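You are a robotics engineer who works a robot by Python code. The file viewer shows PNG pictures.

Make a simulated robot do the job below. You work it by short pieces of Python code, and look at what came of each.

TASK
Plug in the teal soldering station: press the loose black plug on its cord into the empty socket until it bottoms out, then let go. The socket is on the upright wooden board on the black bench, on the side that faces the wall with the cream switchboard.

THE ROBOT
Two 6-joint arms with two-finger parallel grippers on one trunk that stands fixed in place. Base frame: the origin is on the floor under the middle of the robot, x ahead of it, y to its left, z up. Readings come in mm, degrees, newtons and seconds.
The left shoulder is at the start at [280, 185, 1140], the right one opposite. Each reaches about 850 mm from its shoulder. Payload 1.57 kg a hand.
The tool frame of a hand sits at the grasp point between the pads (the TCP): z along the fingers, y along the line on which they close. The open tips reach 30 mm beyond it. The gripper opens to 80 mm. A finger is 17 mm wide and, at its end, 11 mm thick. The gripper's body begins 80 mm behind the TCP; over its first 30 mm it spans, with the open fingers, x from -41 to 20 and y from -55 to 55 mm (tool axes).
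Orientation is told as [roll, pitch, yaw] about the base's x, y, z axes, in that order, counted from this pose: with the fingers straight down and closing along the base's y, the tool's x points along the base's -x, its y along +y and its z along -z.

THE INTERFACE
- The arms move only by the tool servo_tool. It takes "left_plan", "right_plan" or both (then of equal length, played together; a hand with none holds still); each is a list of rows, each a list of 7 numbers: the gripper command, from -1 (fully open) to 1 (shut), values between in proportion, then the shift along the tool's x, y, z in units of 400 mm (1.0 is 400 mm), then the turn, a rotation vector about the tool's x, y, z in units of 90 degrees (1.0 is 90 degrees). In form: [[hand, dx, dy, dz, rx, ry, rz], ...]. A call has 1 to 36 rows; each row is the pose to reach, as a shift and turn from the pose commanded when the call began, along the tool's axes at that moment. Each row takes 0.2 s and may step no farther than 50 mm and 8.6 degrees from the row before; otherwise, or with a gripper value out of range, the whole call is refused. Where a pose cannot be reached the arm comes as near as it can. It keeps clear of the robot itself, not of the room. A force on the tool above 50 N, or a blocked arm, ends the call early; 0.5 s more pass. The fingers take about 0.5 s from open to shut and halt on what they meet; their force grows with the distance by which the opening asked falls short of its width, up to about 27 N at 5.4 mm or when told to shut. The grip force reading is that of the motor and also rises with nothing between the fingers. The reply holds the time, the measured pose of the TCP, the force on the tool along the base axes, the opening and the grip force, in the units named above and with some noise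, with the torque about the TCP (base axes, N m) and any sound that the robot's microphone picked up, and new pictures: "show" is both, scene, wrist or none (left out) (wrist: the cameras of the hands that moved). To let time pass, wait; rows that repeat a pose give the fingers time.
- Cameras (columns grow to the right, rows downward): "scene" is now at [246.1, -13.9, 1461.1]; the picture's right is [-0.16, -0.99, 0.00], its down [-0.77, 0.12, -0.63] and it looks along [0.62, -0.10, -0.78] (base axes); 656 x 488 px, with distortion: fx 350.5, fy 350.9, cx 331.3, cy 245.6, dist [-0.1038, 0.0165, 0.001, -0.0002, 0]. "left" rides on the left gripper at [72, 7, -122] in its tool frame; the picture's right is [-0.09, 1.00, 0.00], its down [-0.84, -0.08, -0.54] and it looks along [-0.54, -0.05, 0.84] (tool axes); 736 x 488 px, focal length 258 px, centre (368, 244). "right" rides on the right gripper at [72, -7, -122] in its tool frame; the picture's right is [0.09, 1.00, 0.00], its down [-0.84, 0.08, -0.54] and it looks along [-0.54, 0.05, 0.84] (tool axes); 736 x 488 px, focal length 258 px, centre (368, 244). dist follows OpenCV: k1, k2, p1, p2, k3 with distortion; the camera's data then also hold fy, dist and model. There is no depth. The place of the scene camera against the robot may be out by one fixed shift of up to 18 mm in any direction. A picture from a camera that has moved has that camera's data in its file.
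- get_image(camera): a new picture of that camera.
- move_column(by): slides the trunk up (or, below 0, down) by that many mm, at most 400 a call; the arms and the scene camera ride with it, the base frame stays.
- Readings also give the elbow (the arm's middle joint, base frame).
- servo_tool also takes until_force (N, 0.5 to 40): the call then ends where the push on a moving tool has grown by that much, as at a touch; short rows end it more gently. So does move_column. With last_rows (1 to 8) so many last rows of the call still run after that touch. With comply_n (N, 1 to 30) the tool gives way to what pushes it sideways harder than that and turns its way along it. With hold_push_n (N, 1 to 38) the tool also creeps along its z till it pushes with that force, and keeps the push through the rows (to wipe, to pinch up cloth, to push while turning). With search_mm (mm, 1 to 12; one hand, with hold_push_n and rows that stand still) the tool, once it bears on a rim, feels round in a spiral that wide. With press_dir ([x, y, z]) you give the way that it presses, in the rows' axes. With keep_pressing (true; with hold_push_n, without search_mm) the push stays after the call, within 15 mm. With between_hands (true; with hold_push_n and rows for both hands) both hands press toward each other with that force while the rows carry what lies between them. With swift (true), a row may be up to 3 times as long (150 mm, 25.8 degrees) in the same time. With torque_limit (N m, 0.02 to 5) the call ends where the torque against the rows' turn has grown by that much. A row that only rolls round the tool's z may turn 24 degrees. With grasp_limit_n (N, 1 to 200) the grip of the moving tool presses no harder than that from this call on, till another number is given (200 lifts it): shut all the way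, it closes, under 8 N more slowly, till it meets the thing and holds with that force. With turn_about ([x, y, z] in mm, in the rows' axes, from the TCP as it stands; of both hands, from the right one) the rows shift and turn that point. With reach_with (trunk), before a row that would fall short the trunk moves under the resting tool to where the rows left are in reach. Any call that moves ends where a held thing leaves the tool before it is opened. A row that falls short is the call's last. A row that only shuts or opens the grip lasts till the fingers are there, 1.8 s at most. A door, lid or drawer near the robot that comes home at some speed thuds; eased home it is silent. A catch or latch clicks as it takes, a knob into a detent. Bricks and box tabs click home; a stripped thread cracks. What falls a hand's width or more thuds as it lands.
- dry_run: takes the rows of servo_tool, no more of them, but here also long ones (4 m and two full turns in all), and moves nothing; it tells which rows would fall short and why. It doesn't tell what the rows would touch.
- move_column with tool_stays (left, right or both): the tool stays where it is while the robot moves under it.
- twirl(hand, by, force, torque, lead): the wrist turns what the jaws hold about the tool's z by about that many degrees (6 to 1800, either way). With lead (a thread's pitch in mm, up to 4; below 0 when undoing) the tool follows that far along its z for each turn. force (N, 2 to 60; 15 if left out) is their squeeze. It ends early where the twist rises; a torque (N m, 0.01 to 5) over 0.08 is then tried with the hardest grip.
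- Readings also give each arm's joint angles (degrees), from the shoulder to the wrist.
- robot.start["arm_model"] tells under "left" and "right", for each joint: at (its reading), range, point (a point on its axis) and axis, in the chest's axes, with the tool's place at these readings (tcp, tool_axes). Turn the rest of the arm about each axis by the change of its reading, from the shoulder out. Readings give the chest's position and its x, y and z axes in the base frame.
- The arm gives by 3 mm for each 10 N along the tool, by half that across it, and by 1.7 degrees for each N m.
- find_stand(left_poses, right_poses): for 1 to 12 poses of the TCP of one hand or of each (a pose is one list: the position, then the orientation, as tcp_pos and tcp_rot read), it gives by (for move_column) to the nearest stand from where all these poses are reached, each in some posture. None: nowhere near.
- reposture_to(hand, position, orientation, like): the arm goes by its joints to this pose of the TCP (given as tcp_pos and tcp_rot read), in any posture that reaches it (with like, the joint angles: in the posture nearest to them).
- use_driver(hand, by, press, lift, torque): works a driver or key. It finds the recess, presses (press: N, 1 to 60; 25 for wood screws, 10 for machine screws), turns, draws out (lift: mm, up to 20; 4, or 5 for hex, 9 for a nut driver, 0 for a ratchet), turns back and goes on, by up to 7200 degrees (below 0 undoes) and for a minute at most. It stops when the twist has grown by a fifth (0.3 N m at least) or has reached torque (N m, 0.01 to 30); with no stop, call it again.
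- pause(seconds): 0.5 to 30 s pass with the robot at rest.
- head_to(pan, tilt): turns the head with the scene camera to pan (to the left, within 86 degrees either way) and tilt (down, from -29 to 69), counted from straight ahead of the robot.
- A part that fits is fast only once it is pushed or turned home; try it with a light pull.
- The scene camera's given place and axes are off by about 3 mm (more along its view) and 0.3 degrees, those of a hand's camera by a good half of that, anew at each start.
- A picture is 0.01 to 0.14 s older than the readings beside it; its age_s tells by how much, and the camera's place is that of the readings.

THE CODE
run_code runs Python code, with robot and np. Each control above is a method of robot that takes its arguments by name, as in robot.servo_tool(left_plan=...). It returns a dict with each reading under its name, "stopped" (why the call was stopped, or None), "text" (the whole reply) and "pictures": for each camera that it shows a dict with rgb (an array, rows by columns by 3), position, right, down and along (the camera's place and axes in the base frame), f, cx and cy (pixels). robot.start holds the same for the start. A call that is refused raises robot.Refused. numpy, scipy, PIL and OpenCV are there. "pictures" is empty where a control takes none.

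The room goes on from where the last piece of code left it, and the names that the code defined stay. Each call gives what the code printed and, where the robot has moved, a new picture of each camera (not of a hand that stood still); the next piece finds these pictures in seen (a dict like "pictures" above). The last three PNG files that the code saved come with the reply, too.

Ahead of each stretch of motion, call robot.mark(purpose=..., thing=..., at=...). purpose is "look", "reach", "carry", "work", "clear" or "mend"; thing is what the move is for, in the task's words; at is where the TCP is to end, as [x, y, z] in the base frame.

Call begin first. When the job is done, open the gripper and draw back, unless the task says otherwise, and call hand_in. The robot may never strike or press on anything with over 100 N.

Request:
begin()

```text
The code runs in /workdir/runs/start0.
time_s: 0.0
left_tcp_pos: [523.9, 329.6, 1146.3]
left_tcp_rot: [0.0, 0.0, -0.1]
left_contact_force: [-1.1, 0.4, 0.6]
left_wrist_torque: [-0.04, -0.02, -0.04]
left_width: 79.7
left_grasp_force: 0.2
left_joint angles: [30.7, -4.9, 0.0, 121.4, 0.0, 63.5, -30.7]
left_elbow: [286.0, 188.7, 1471.8]
right_tcp_pos: [589.6, -155.1, 1146.7]
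right_tcp_rot: [0.0, 0.1, 0.0]
right_contact_force: [0.2, 0.3, 0.0]
right_wrist_torque: [0.03, -0.02, 0.02]
right_width: 80.0
right_grasp_force: 0.0
right_joint angles: [-5.5, -0.4, 0.0, 116.6, 0.0, 63.9, 5.6]
right_elbow: [309.7, -184.1, 1466.5]
trunk travel left (down, up): [-735.0, 255.0]
chest position: [280.4, -0.1, 1139.6]
chest axes: [[1.0, -0.0004, -0.0001], [0.0004, 1.0, 0.0], [0.0001, 0.0, 1.0]]
head pan, tilt: [-9.2, 51.3]
at 0 s; pictures: scene, right, left
```

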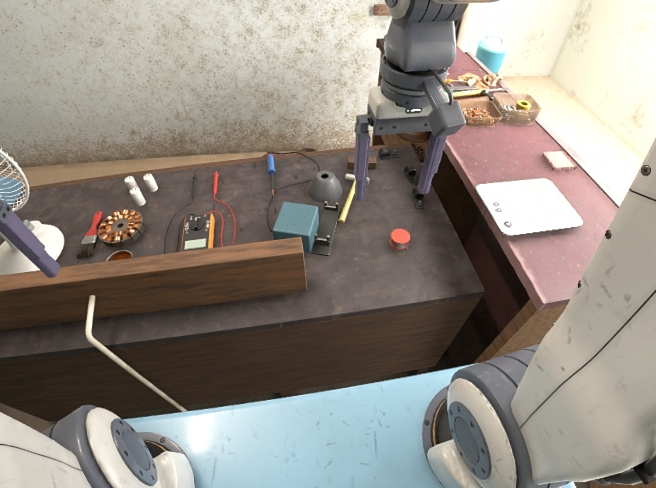

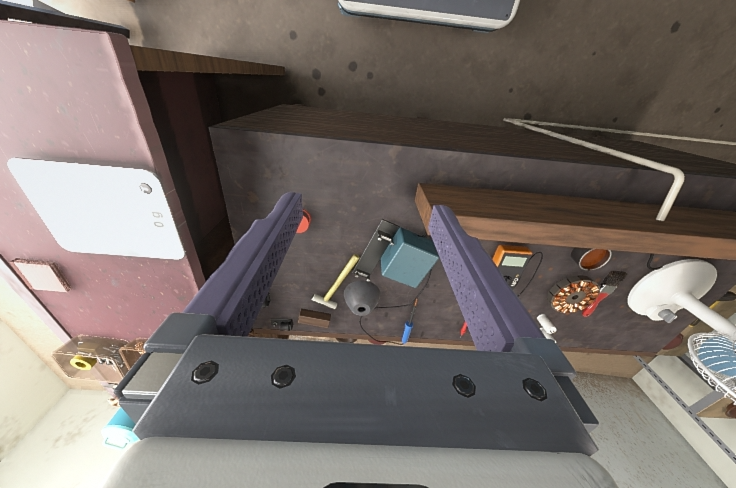

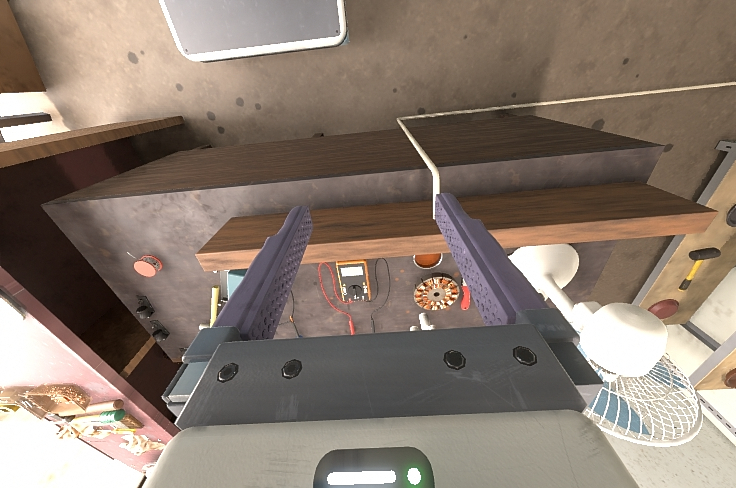

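```python
from PIL import Image
import cv2, json
st=robot.start
print(st.keys())
for k,p in st['pictures'].items():
    print(k,{a:(b if a!='rgb' else b.shape) for a,b in p.items()})
print(json.dumps(st['arm_model'],default=lambda o: o.tolist()))
def save(p,name,box=None,s=2):
    im=Image.fromarray(np.asarray(p['rgb']).astype(np.uint8))
    if box: im=im.crop(box)
    im=im.resize((int(im.width*s),int(im.height*s)),Image.LANCZOS); im.save(name)
P0=st['pictures']
save(P0['scene'],'a.png',(0,120,460,360),3.5)
save(P0['right'],'b.png',(250,150,736,400),3)
save(P0['left'],'c.png',(150,170,700,400),3)
```

```text
dict_keys(['stopped', 'text', 'time_s', 'left_tcp_pos', 'left_tcp_rot', 'left_contact_force', 'left_wrist_torque', 'left_width', 'left_grasp_force', 'left_joint angles', 'left_elbow', 'right_tcp_pos', 'right_tcp_rot', 'right_contact_force', 'right_wrist_torque', 'right_width', 'right_grasp_force', 'right_joint angles', 'right_elbow', 'trunk travel left (down, up)', 'chest position', 'chest axes', 'head pan, tilt', 'pictures', 'arm_model'])
scene {'position': array([ 246.1,  -13.9, 1461.1]), 'right': array([-0.1596, -0.9872,  0.    ]), 'down': array([-0.7701,  0.1245, -0.6257]), 'along': array([ 0.6176, -0.0999, -0.7801]), 'f': 350.5, 'cx': 331.3, 'cy': 245.6, 'fy': 350.9, 'dist': array([-0.1038,  0.0165,  0.001 , -0.0002,  0.    ]), 'model': 'radial', 'age_s': 0.024, 'rgb': (488, 656, 3)}
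right {'position': array([ 516.7, -160.3, 1269.7]), 'right': array([-0.0904,  0.9959, -0.0013]), 'down': array([0.8372, 0.0768, 0.5415]), 'along': array([ 0.5394,  0.0479, -0.8407]), 'f': 257.8, 'cx': 368.0, 'cy': 244.0, 'age_s': 0.048, 'rgb': (488, 736, 3)}
left {'position': array([ 451.8,  337.2, 1268.7]), 'right': array([0.0919, 0.9958, 0.001 ]), 'down': array([ 0.836 , -0.0777,  0.5431]), 'along': array([ 0.5409, -0.0491, -0.8397]), 'f': 257.8, 'cx': 368.0, 'cy': 244.0, 'age_s': 0.044, 'rgb': (488, 736, 3)}
{"left": {"at": [30.66, -4.93, 0.0, 121.43, -0.01, 63.51, -30.69], "range": [[-112.0, 112.0], [-18.0, 155.0], [0.0, 0.0], [2.0, 147.0], [-164.0, 164.0], [-115.0, 115.0], [-172.0, 172.0]], "point": [[-0.1, 185.0, -99.9], [-0.1, 185.0, 0.1], [-7.4, 180.7, 98.3], [6.0, 188.6, 330.6], [91.4, 239.2, 320.7], [244.0, 329.7, 232.3], [244.0, 329.7, 162.3]], "axis": [[-0.0001, 0.0, 1.0], [-0.51, 0.8602, 0.0], [0.0, 0.0, 0.0], [-0.51, 0.8602, 0.0], [-0.7698, -0.4565, 0.4461], [-0.51, 0.8602, 0.0001], [0.0, -0.0001, 1.0]], "slides": [false, false, false, false, false, false, false], "tcp": [244.0, 329.7, 7.3], "tool_axes": [[-1.0, 0.0004, 0.0], [0.0004, 1.0, 0.0001], [0.0, 0.0001, -1.0]]}, "right": {"at": [-5.54, -0.43, 0.0, 116.58, -0.01, 63.85, 5.57], "range": [[-112.0, 112.0], [-18.0, 155.0], [0.0, 0.0], [2.0, 147.0], [-164.0, 164.0], [-115.0, 115.0], [-172.0, 172.0]], "point": [[-0.1, -185.0, -99.9], [-0.1, -185.0, 0.1], [-0.8, -185.1, 98.7], [32.8, -181.8, 329.0], [131.7, -172.2, 319.7], [308.7, -155.1, 232.4], [308.7, -155.1, 162.4]], "axis": [[0.0001, 0.0, -1.0], [-0.0966, 0.9953, 0.0], [0.0, 0.0, 0.0], [-0.0966, 0.9953, 0.0], [0.8934, 0.0867, -0.4407], [-0.0966, 0.9953, -0.0001], [-0.0001, -0.0001, -1.0]], "slides": [false, false, false, false, false, false, false], "tcp":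 [308.7, -155.1, 7.4], "tool_axes": [[-1.0, 0.0004, 0.0001], [0.0004, 1.0, -0.0001], [-0.0001, -0.0001, -1.0]]}}
at 0 s; pictures: a.png, b.png, c.png
```

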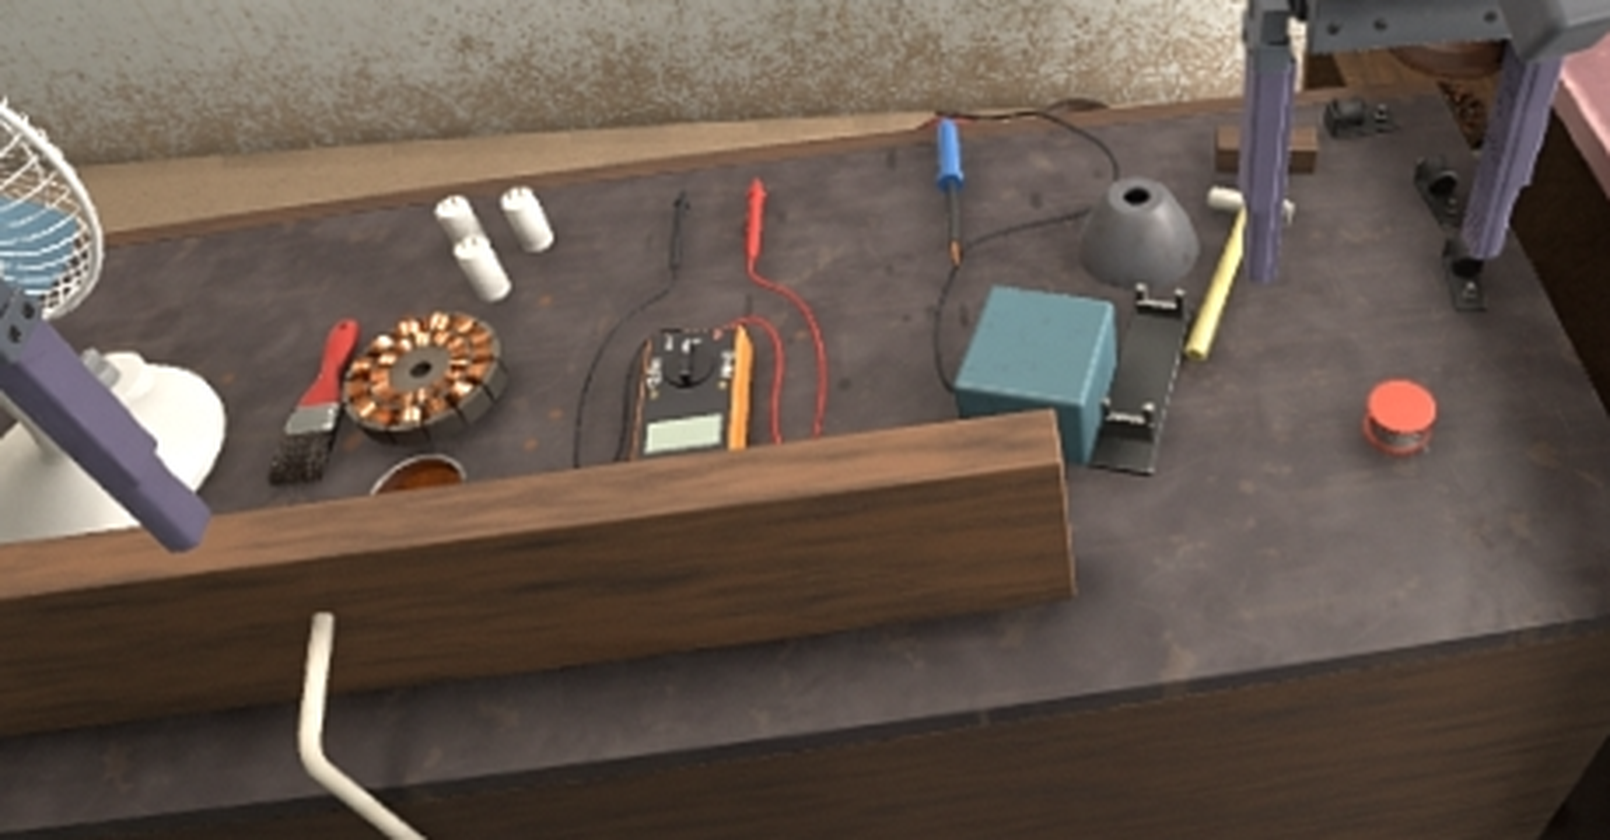

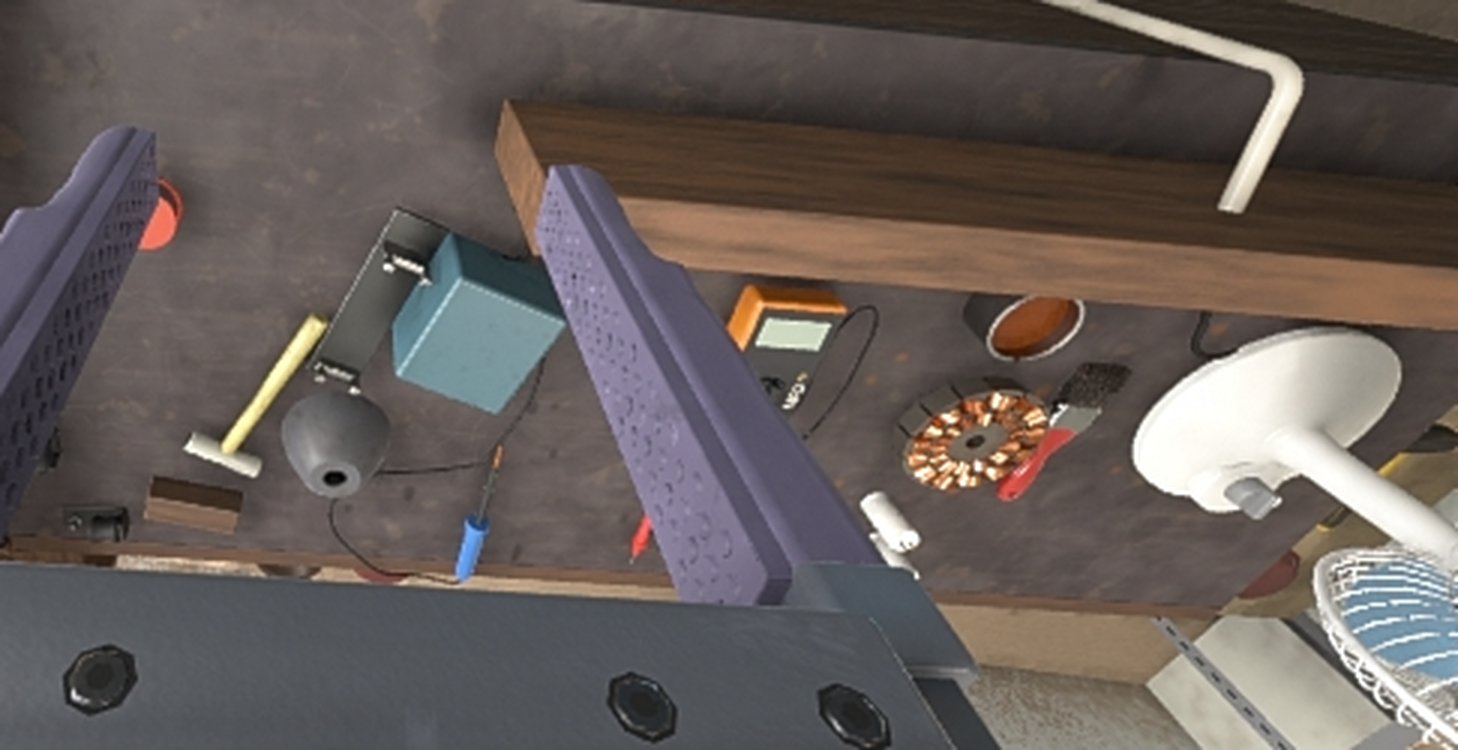

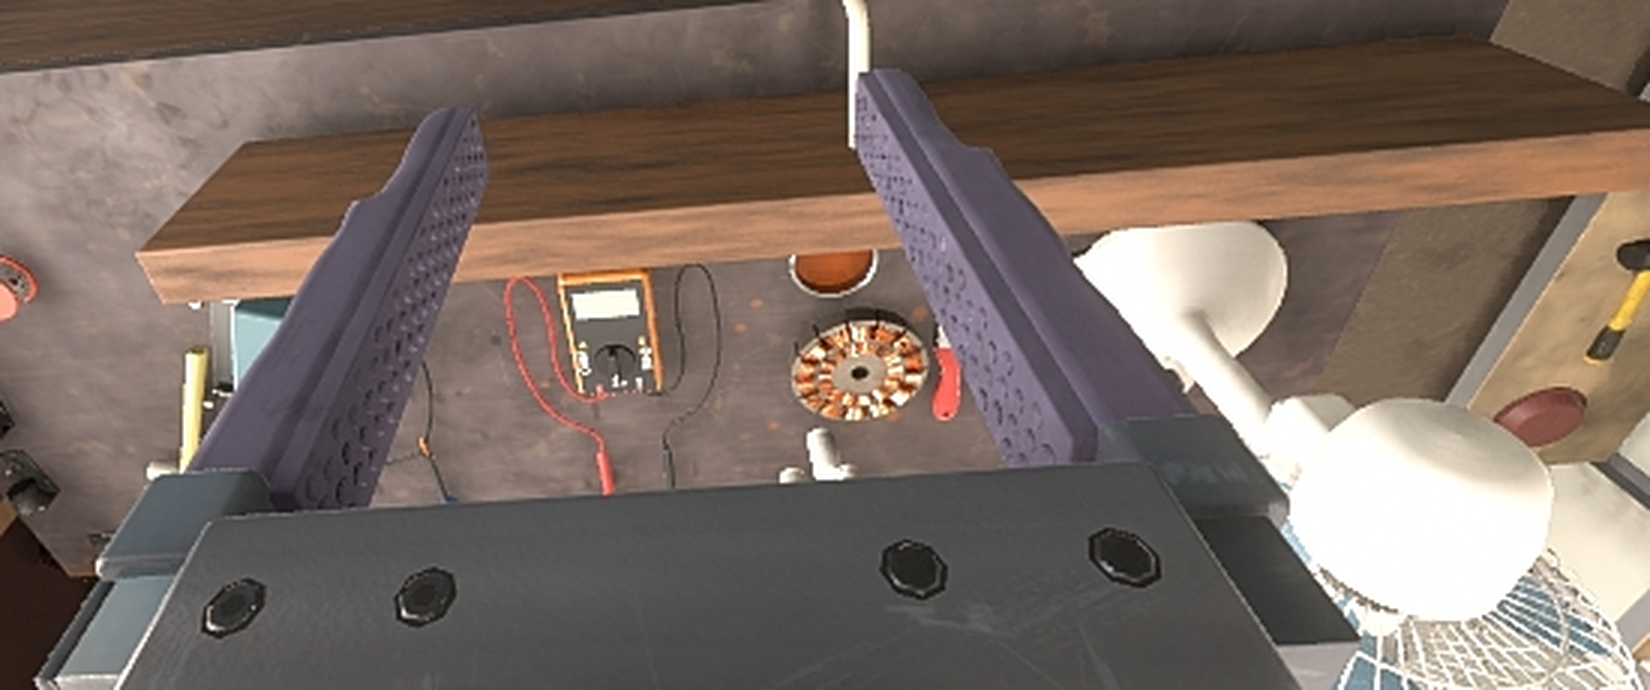

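```python
from scipy.spatial.transform import Rotation as Rot, Slerp
np.set_printoptions(precision=2,suppress=True,linewidth=160)
def ray(p,u,v):
    fx=p['f']; fy=p.get('fy',fx)
    if 'dist' in p:
        K=np.array([[fx,0,p['cx']],[0,fy,p['cy']],[0,0,1.]])
        x,y=cv2.undistortPoints(np.array([[[u,v]]],float),K,np.array(p['dist'],float))[0,0]
    else: x,y=(u-p['cx'])/fx,(v-p['cy'])/fy
    d=np.array(p['along'])+x*np.array(p['right'])+y*np.array(p['down'])
    return np.array(p['position'],float),d/np.linalg.norm(d)
def proj(p,X):
    d=np.array(X,float)-p['position']
    z=d@p['along']; x=d@p['right']/z; y=d@p['down']/z
    if 'dist' in p:
        k1,k2,p1,p2,k3=p['dist']; r2=x*x+y*y; s=1+k1*r2+k2*r2*r2+k3*r2**3
        x,y=x*s+2*p1*x*y+p2*(r2+2*x*x), y*s+p1*(r2+2*y*y)+2*p2*x*y
    return np.array([p['cx']+p['f']*x,p['cy']+p.get('fy',p['f'])*y]).T
def tri(*obs):
    A=np.zeros((3,3));b=np.zeros(3)
    for p,u,v in obs:
        o,d=ray(p,u,v);M=np.eye(3)-np.outer(d,d);A+=M;b+=M@o
    X=np.linalg.solve(A,b)
    return X,np.array([np.linalg.norm(proj(p,X)-[u,v]) for p,u,v in obs])
def onplane(p,u,v,val,ax=2):
    o,d=ray(p,u,v);return o+d*(val-o[ax])/d[ax]
S,Rr,L=P0['scene'],P0['right'],P0['left']
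a=lambda x,y:(S,x/3.5,120+y/3.5); b=lambda x,y:(Rr,250+x/3,150+y/3); c=lambda x,y:(L,150+x/3,170+y/3)
print('board bottom near right',tri(a(1075,595),b(508,100),c(247,142)))
print('board top near right',tri(a(1060,462),c(137,254)))
print('board top far right',tri(a(1053,409),c(163,303)))
print('stator ctr',tri(a(421,368),b(975,441),c(859,374)))
print('bench corner',tri((S,484,291),(Rr,209,127),(L,42,204)))
print('lamp shade top',tri(a(1135,196),b(337,478)))
print('station top corner',tri(a(1114,303),b(395,373)),tri(a(992,288),b(497,412)),tri(a(1087,403),b(461,276)))
print('meter screen',tri(a(683,434),b(793,333),c(606,303)))
print('cable in board',tri(a(323,616),b(1232,210)))
print('fan base', onplane(L,545,268,800))
```

```text
board bottom near right (array([712. , -25.7, 697.7]), array([2.19, 1.6 , 1.13]))
board top near right (array([714.22, -26.87, 855.95]), array([1.21, 1.31]))
board top far right (array([755.33, -27.04, 857.46]), array([1.57, 1.71]))
stator ctr (array([995.61, 486.38, 726.26]), array([2.09, 1.29, 0.98]))
bench corner (array([ 637.06, -479.58,  689.91]), array([2.36, 3.26, 2.07]))
lamp shade top (array([1063.77, -126.21,  764.1 ]), array([1.32, 1.45]))
station top corner (array([918.09, -89.2 , 782.9 ]), array([1.58, 1.75])) (array([961.38,   4.31, 772.39]), array([1.39, 1.52])) (array([810.99, -54.77, 795.97]), array([1.09, 1.23]))
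meter screen (array([882.31, 255.22, 731.42]), array([1.82, 1.05, 0.91]))
cable in board (array([707.33, 456.96, 802.  ]), array([1.29, 1.49]))
fan base [857.11 710.14 800.  ]
at 0 s; pictures: none, as the robot has not moved
```

```python
R0=np.diag([-1.,1,-1])
def Rm(rpy): return Rot.from_euler('xyz',rpy,degrees=True).as_matrix()@R0
def rpy(R): return Rot.from_matrix(R@R0.T).as_euler('xyz',degrees=True)
last=st
def pose(h='left',r=None):
    r=r or last
    return np.array(r[h+'_tcp_pos'],float),Rm(r[h+'_tcp_rot'])
def rows_from(poses,grips,h='left',base=None):
    p0,Q0=base or pose(h)
    out=[]
    for (p,Q),g in zip(poses,grips):
        out.append([float(g)]+list(map(float,Q0.T@(p-p0)/400))+list(map(float,Rot.from_matrix(Q0.T@Q).as_rotvec(degrees=True)/90)))
    return out
def ease(n):
    t=np.arange(1,n+1)/n
    return 0.5*t+0.5*(3*t*t-2*t**3) if n<4 else 0.25*t+0.75*(3*t*t-2*t**3)
def line(p1,Q1,h='left',step=32,astep=6,ctrl=None,base=None,n=None):
    p0,Q0=base or pose(h); p1=np.array(p1,float)
    rv=Rot.from_matrix(Q0.T@Q1).as_rotvec(degrees=True)
    Ln=np.linalg.norm(p1-p0) if ctrl is None else np.linalg.norm(ctrl-p0)+np.linalg.norm(p1-ctrl)
    n=n or int(max(1,np.ceil(Ln/step),np.ceil(np.linalg.norm(rv)/astep)))
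    out=[]
    for s in ease(n):
        p=p0+(p1-p0)*s if ctrl is None else (1-s)**2*p0+2*s*(1-s)*np.array(ctrl)+s*s*p1
        out.append((p,Q0@Rot.from_rotvec(rv*s,degrees=True).as_matrix()))
    return out
def brief(r,h='left'):
    print('stopped:',r['stopped'],'t',r['time_s'])
    for k in ['tcp_pos','tcp_rot','contact_force','wrist_torque','width','grasp_force','joint angles']: print(' ',k,r[h+'_'+k])
    print('  chest',r['chest position'])
print('board left end',onplane(L,716,211,857),onplane(L,647,183,697))
print('fan knob',tri(a(100,372),b(1255,495)))
pl=line([835,260,1030],Rm([0,0,-70]))
rows=rows_from(pl,[-1]*len(pl))
print(len(rows),robot.dry_run(left_plan=rows)['text'])
```

```text
board left end [704.81 929.02 857.  ] [713.4 956.1 697. ]
fan knob (array([1018.17,  763.47,  752.08]), array([1.31, 1.48]))
12 every row is in reach
at 0 s; pictures: scene
```

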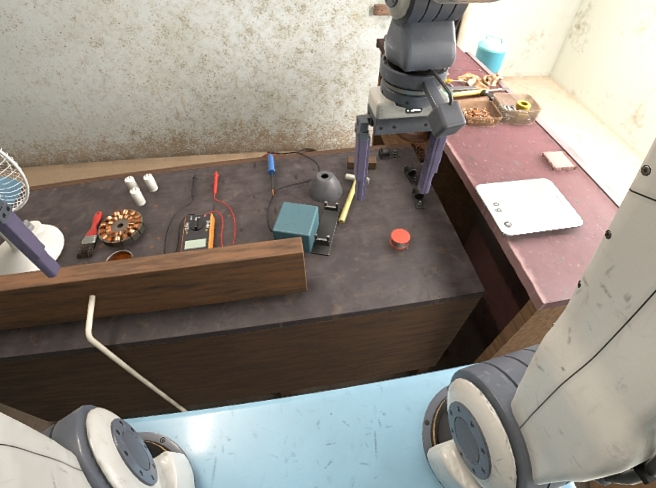

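```python
robot.mark(purpose='look',thing='loose black plug and empty socket behind the wooden board',at=[835,260,1030])
last=robot.servo_tool(left_plan=rows,show='both'); brief(last)
L1=last['pictures']['left']; r1=last
save(L1,'a.png',None,2)
```

```text
stopped: None t 2.9
  tcp_pos [831.9, 258.4, 1031.3]
  tcp_rot [-0.2, 0.2, -69.7]
  contact_force [0.2, -0.9, 0.6]
  wrist_torque [0.0, -0.01, 0.01]
  width 79.7
  grasp_force 0.1
  joint angles [7.6, 49.5, 0.0, 61.6, -0.1, 69.3, -77.3]
  chest [280.4, 0.0, 1139.6]
at 3 s; pictures: scene, left, a.png
```

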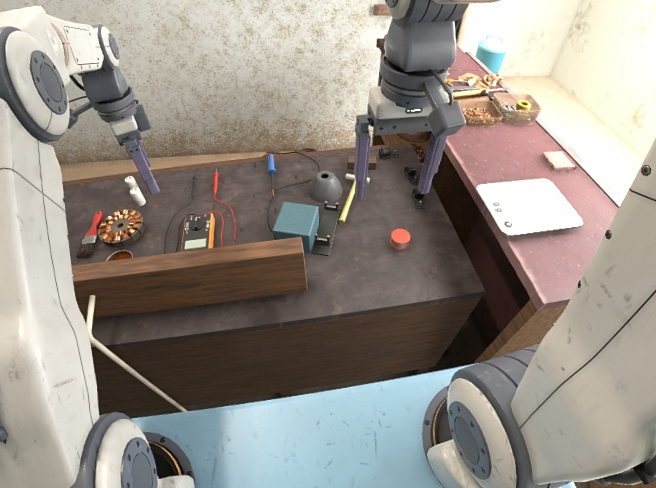

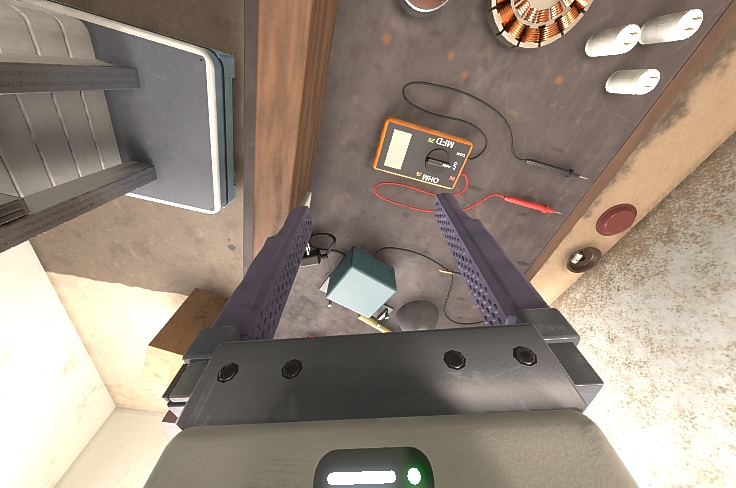

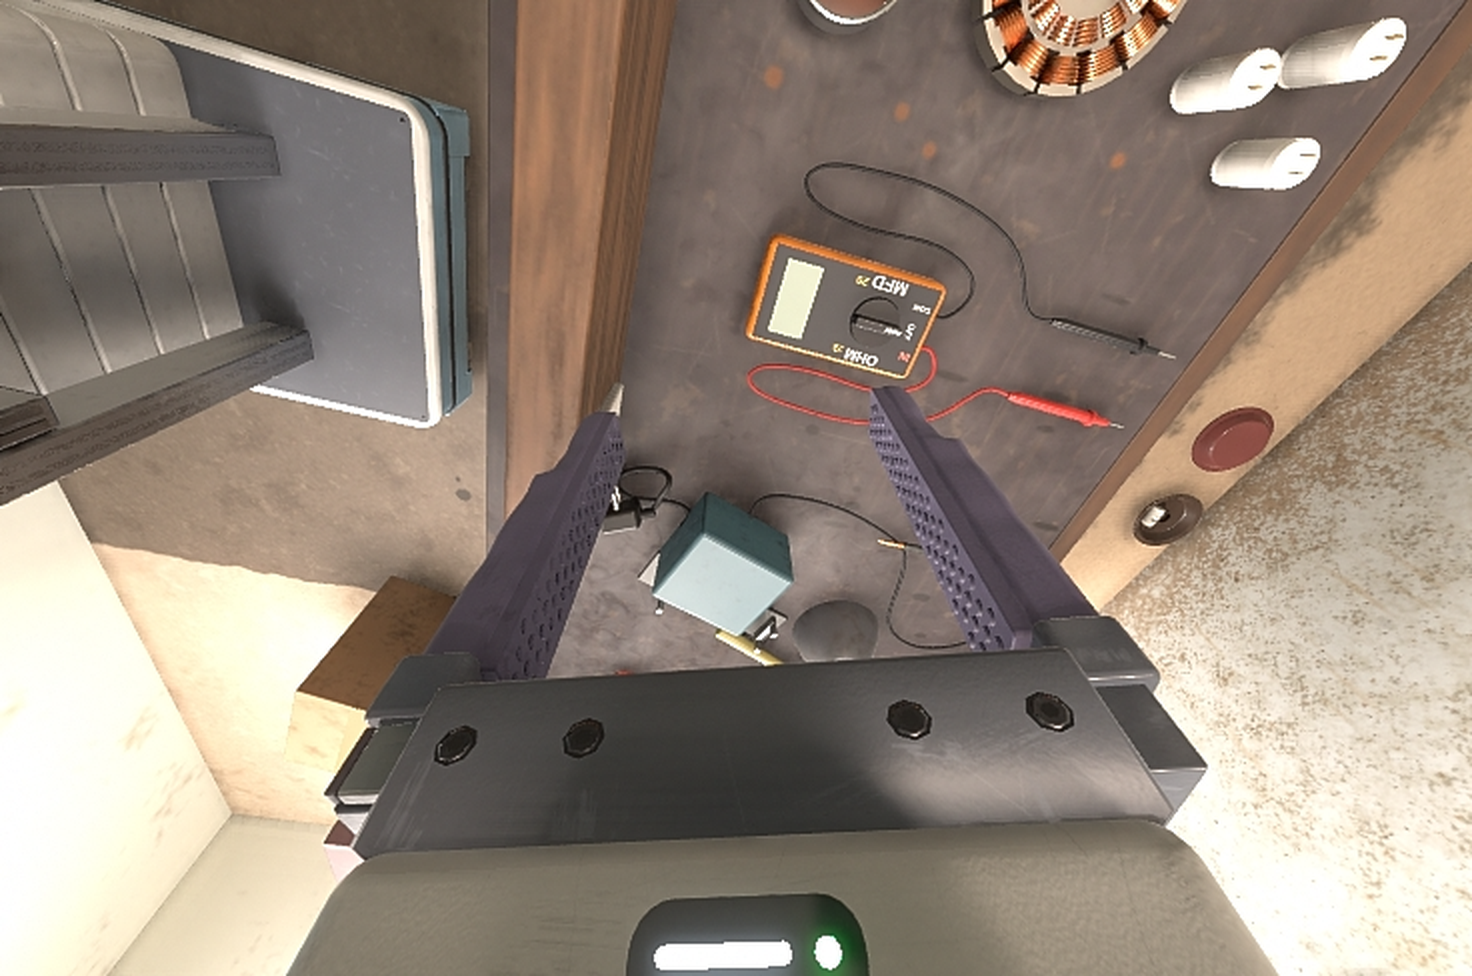

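```python
def stack(cam,n=6):
    ps=[robot.get_image(camera=cam)['pictures'][cam] for _ in range(n)]
    p=dict(ps[-1]); p['rgb']=np.mean([q['rgb'].astype(float) for q in ps],0)
    for k in ['position','right','down','along']: p[k]=np.mean([q[k] for q in ps],0)
    return p
def zoom(p,name,box,s,gamma=1.0):
    im=np.clip(255*(np.asarray(p['rgb'],float)/255)**gamma,0,255).astype(np.uint8)
    Image.fromarray(im).crop(box).resize((int((box[2]-box[0])*s),int((box[3]-box[1])*s)),Image.BICUBIC).save(name)
    return lambda x,y:(p,box[0]+x/s-0.5,box[1]+y/s-0.5)
L1=stack('left')
z=zoom(L1,'a.png',(270,180,380,290),9,0.7)
print(L1['position'])
print('plug',onplane(L1,311,260,715),'socket',onplane(L1,309,192,760,0),onplane(L1,301,207,760,0),onplane(L1,309,207,760,0))
```

```text
[ 813.   328.1 1150.3]
plug [778.56 -11.36 715.  ] socket [760.   157.3  761.62] [760.   157.28 818.46] [760.   117.05 733.16]
at 3 s; pictures: a.png
```

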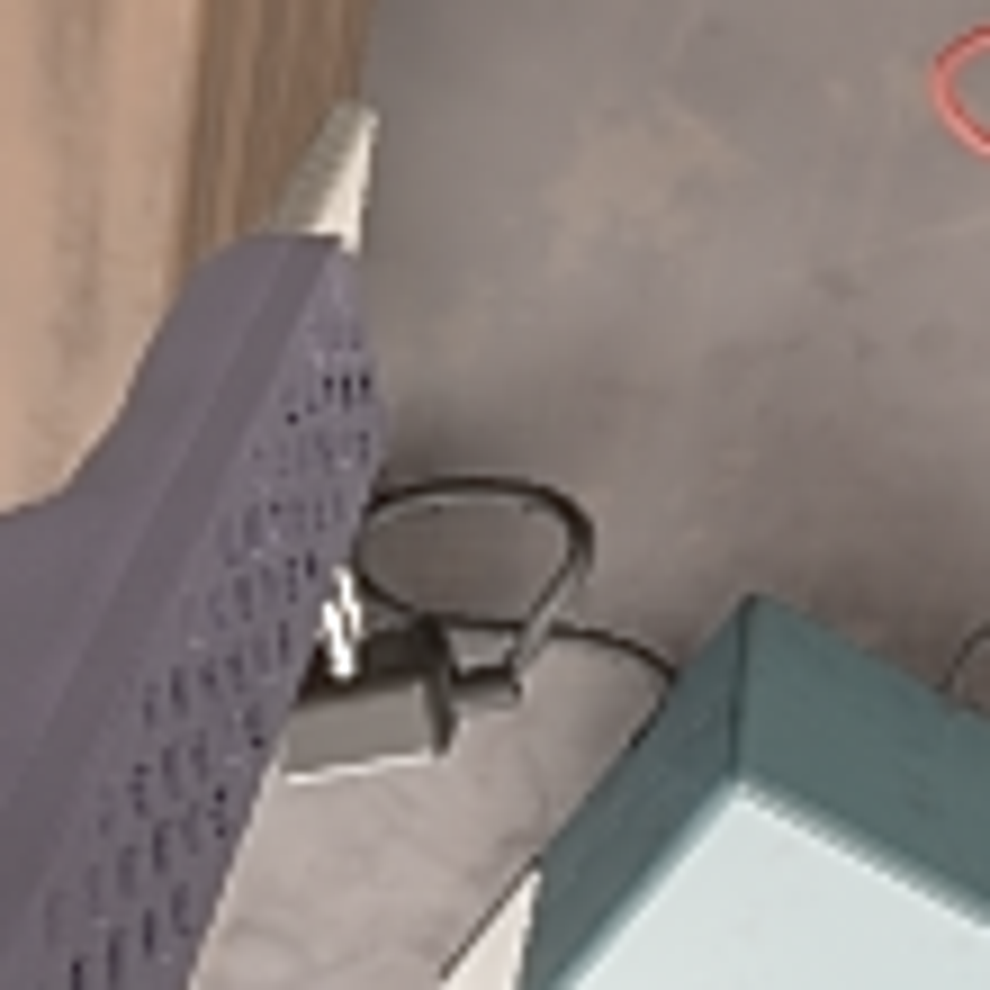

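```python
def camat(p,Q,h='left'):
    sg=1 if h=='left' else -1
    ref=P0[h]; p0,Q0=pose(h,st)
    T=Q@Q0.T
    return dict(position=np.array(p)+Q@np.array([72,7*sg,-122.]),right=T@ref['right'],down=T@ref['down'],along=T@ref['along'],f=257.8,cx=368.,cy=244.)
tp,tQ=[858,170,890],Rm([0,0,-128])
cc=camat(tp,tQ); print(proj(cc,[762,115,790]),proj(cc,[778,-11,715]))
pl=line(tp,tQ); rows=rows_from(pl,[-1]*len(pl))
d=robot.dry_run(left_plan=rows)['text']; print(d)
if 'every row' in d:
    robot.mark(purpose='look',thing='empty socket and loose black plug',at=tp)
    last=robot.servo_tool(left_plan=rows); brief(last)
    L2=stack('left'); r2=last
    z2=zoom(L2,'a.png',(270,190,490,350),7,0.7)
```

```text
[337.88 270.41] [410.77 281.12]
every row is in reach
stopped: None t 5.4
  tcp_pos [860.9, 171.1, 892.1]
  tcp_rot [0.1, 0.2, -128.4]
  contact_force [-0.5, 0.6, 0.4]
  wrist_torque [0.02, 0.02, -0.02]
  width 79.7
  grasp_force 0.0
  joint angles [-1.4, 66.1, 0.0, 56.0, -0.1, 57.6, -126.8]
  chest [280.3, 0.0, 1139.6]
at 5 s; pictures: scene, left, a.png
```

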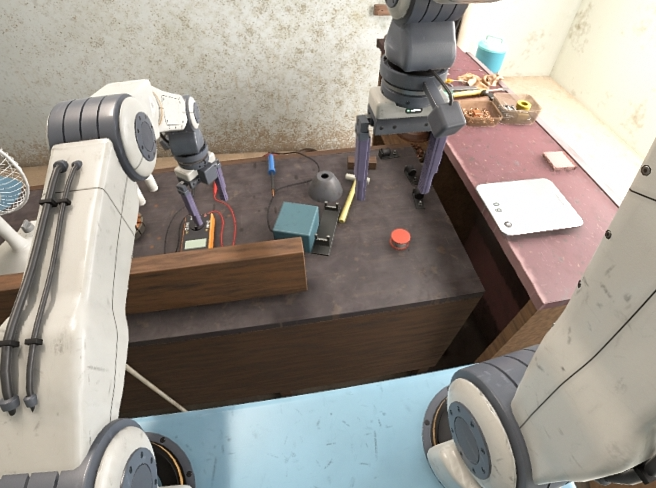

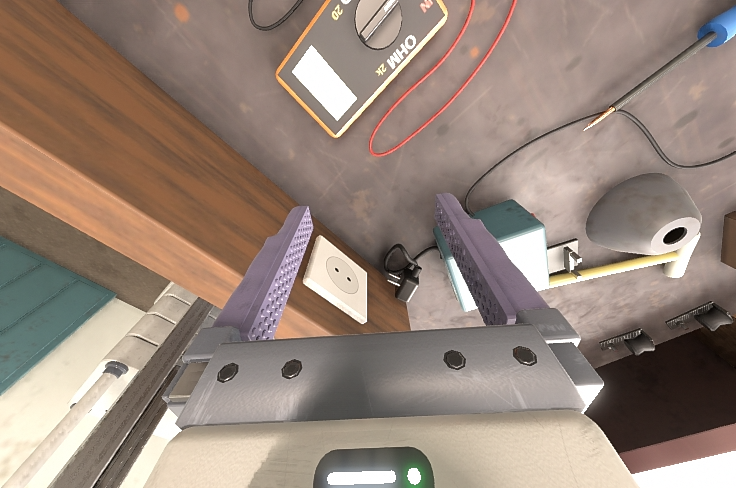

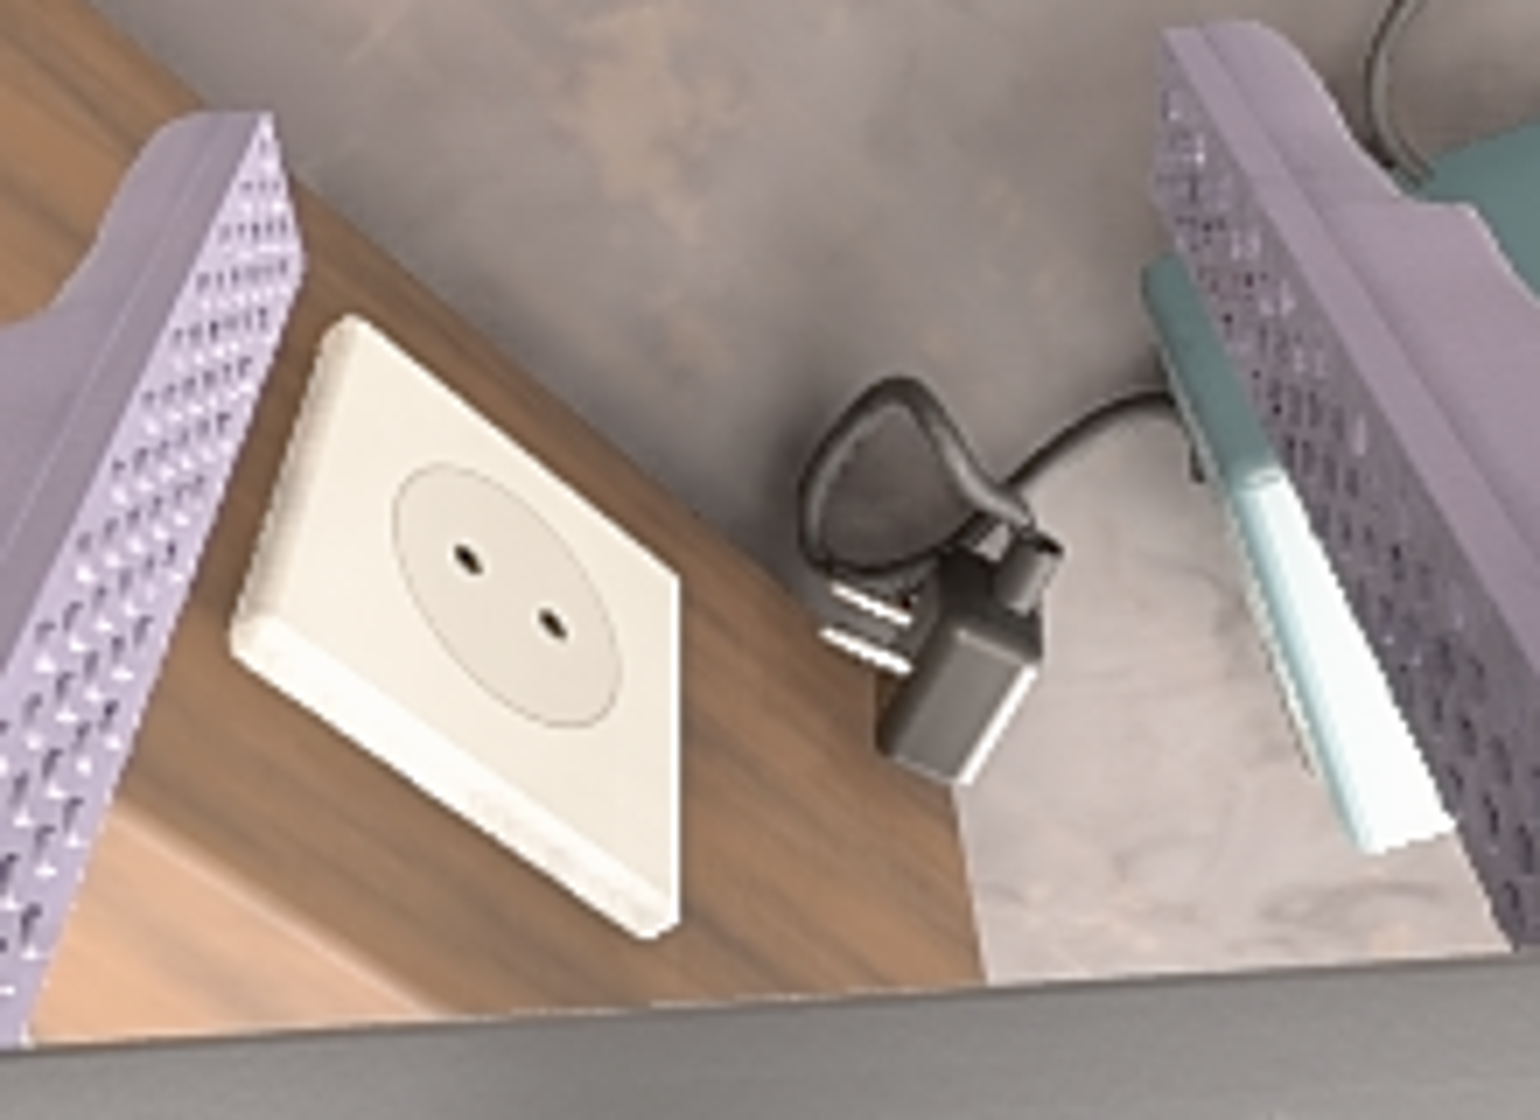

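```python
zA=zoom(L2,'a.png',(375,235,445,310),14,0.6)
zB=zoom(L1,'b.png',(295,225,350,275),20,0.6)
print('socket corner',tri(z(376,117),z2(352,314)))
print('relief end',tri(z(519,686),z2(1041,543)))
print('top corner near',tri(z(425,678),z2(960,622)))
print('top corner far',tri(z(440,752),z2(1038,660)))
print('upper pin base',tri(z(345,675),z2(908,668)),'tip',tri(z(328,605),z2(824,633)))
print('lower pin tip',tri(z(342,570),z2(836,590)))
print('loop',tri(z(585,520),z2(900,385)))
for x in (762,765,768): print(x,onplane(*z2(467,559),x,0),onplane(*z2(553,623),x,0),[onplane(*z2(*q),x,0) for q in [(352,314),(680,578),(680,915),(270,615)]])
print('board foot',onplane(*z2(310,185),697),onplane(*z2(800,590),697),onplane(*z2(870,670),697))
```

```text
socket corner (array([761.59, 150.39, 745.63]), array([0.03, 0.01]))
relief end (array([809.37,  15.25, 725.2 ]), array([0.23, 0.33]))
top corner near (array([789.21,  18.59, 735.12]), array([0.51, 0.73]))
top corner far (array([795.78,   2.66, 738.86]), array([0.38, 0.55]))
upper pin base (array([771.79,  12.52, 731.  ]), array([0.18, 0.24])) tip (array([765.87,  31.52, 732.06]), array([0.14, 0.2 ]))
lower pin tip (array([765.17,  25.56, 711.09]), array([0.39, 0.53]))
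loop (array([815.33,  66.81, 731.98]), array([0.04, 0.05]))
762 [762.   118.95 784.5 ] [762.    99.93 783.91] [array([762.  , 150.6 , 746.38]), array([762.  ,  69.8 , 745.12]), array([762.  ,  69.89, 825.86]), array([762.  , 149.39, 824.54])]
765 [765.   121.1  789.11] [765.   102.46 788.54] [array([765.  , 152.11, 751.76]), array([765.  ,  72.94, 750.53]), array([765.  ,  73.03, 829.63]), array([765.  , 150.91, 828.34])]
768 [768.   123.24 793.72] [768.   105.   793.16] [array([768.  , 153.61, 757.15]), array([768.  ,  76.09, 755.94]), array([768.  ,  76.17, 833.4 ]), array([768.  , 152.44, 832.14])]
board foot [750.65 161.36 697.  ] [752.32  20.82 697.  ] [748.25  -8.03 697.  ]
at 5 s; pictures: a.png, b.png
```

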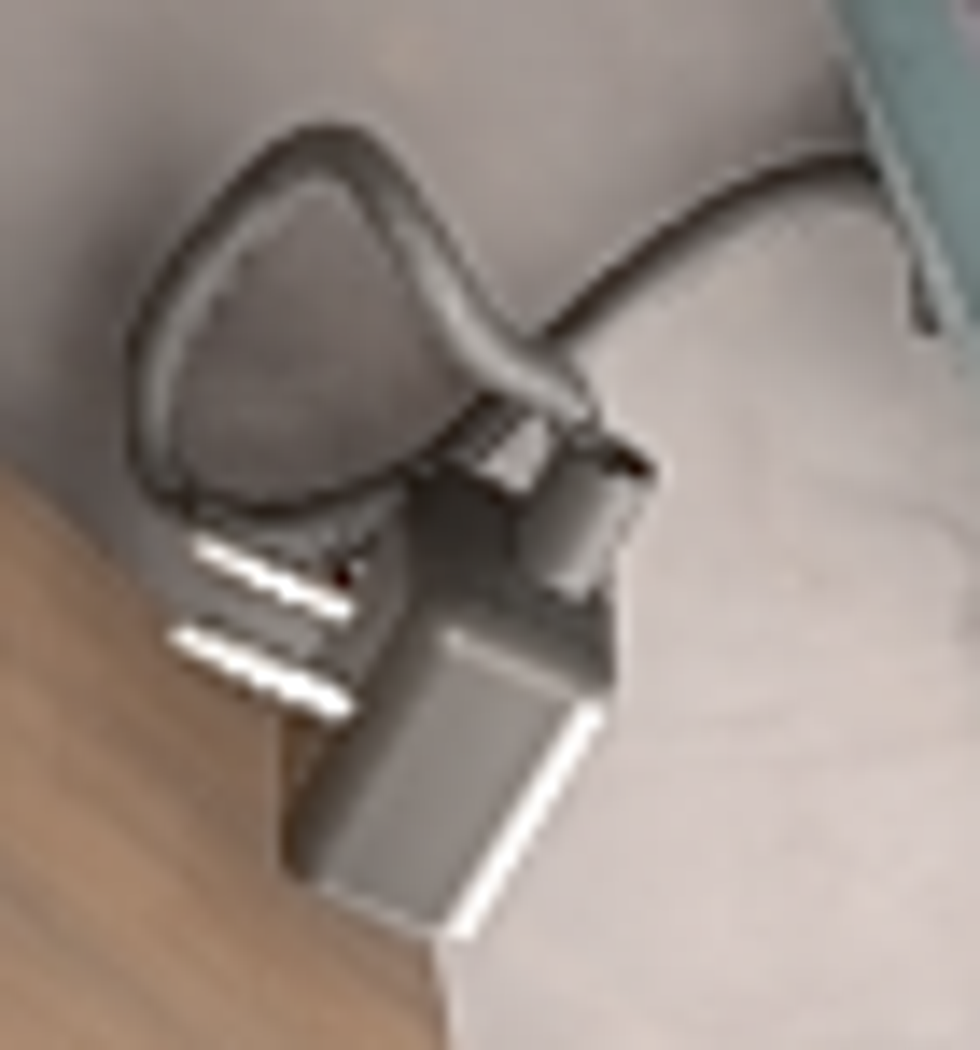

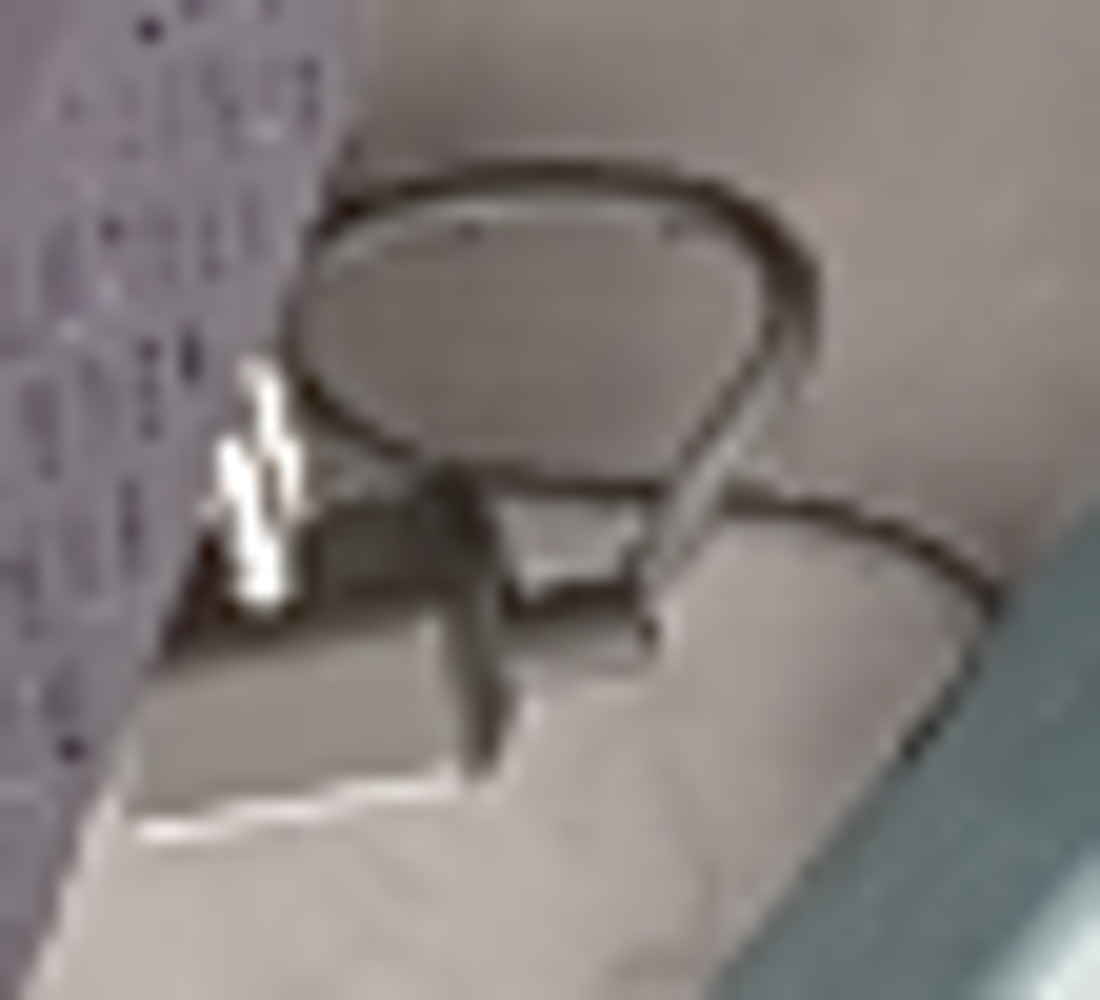

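```python
S2=stack('scene')
zs=zoom(S2,'a.png',(130,100,260,240),7,0.7)
zr=zoom(S2,'b.png',(260,10,480,260),4.5,0.7)
zt=zoom(L1,'c.png',(295,225,415,335),9,0.7)
```

```text
at 5 s; pictures: a.png, b.png, c.png
```

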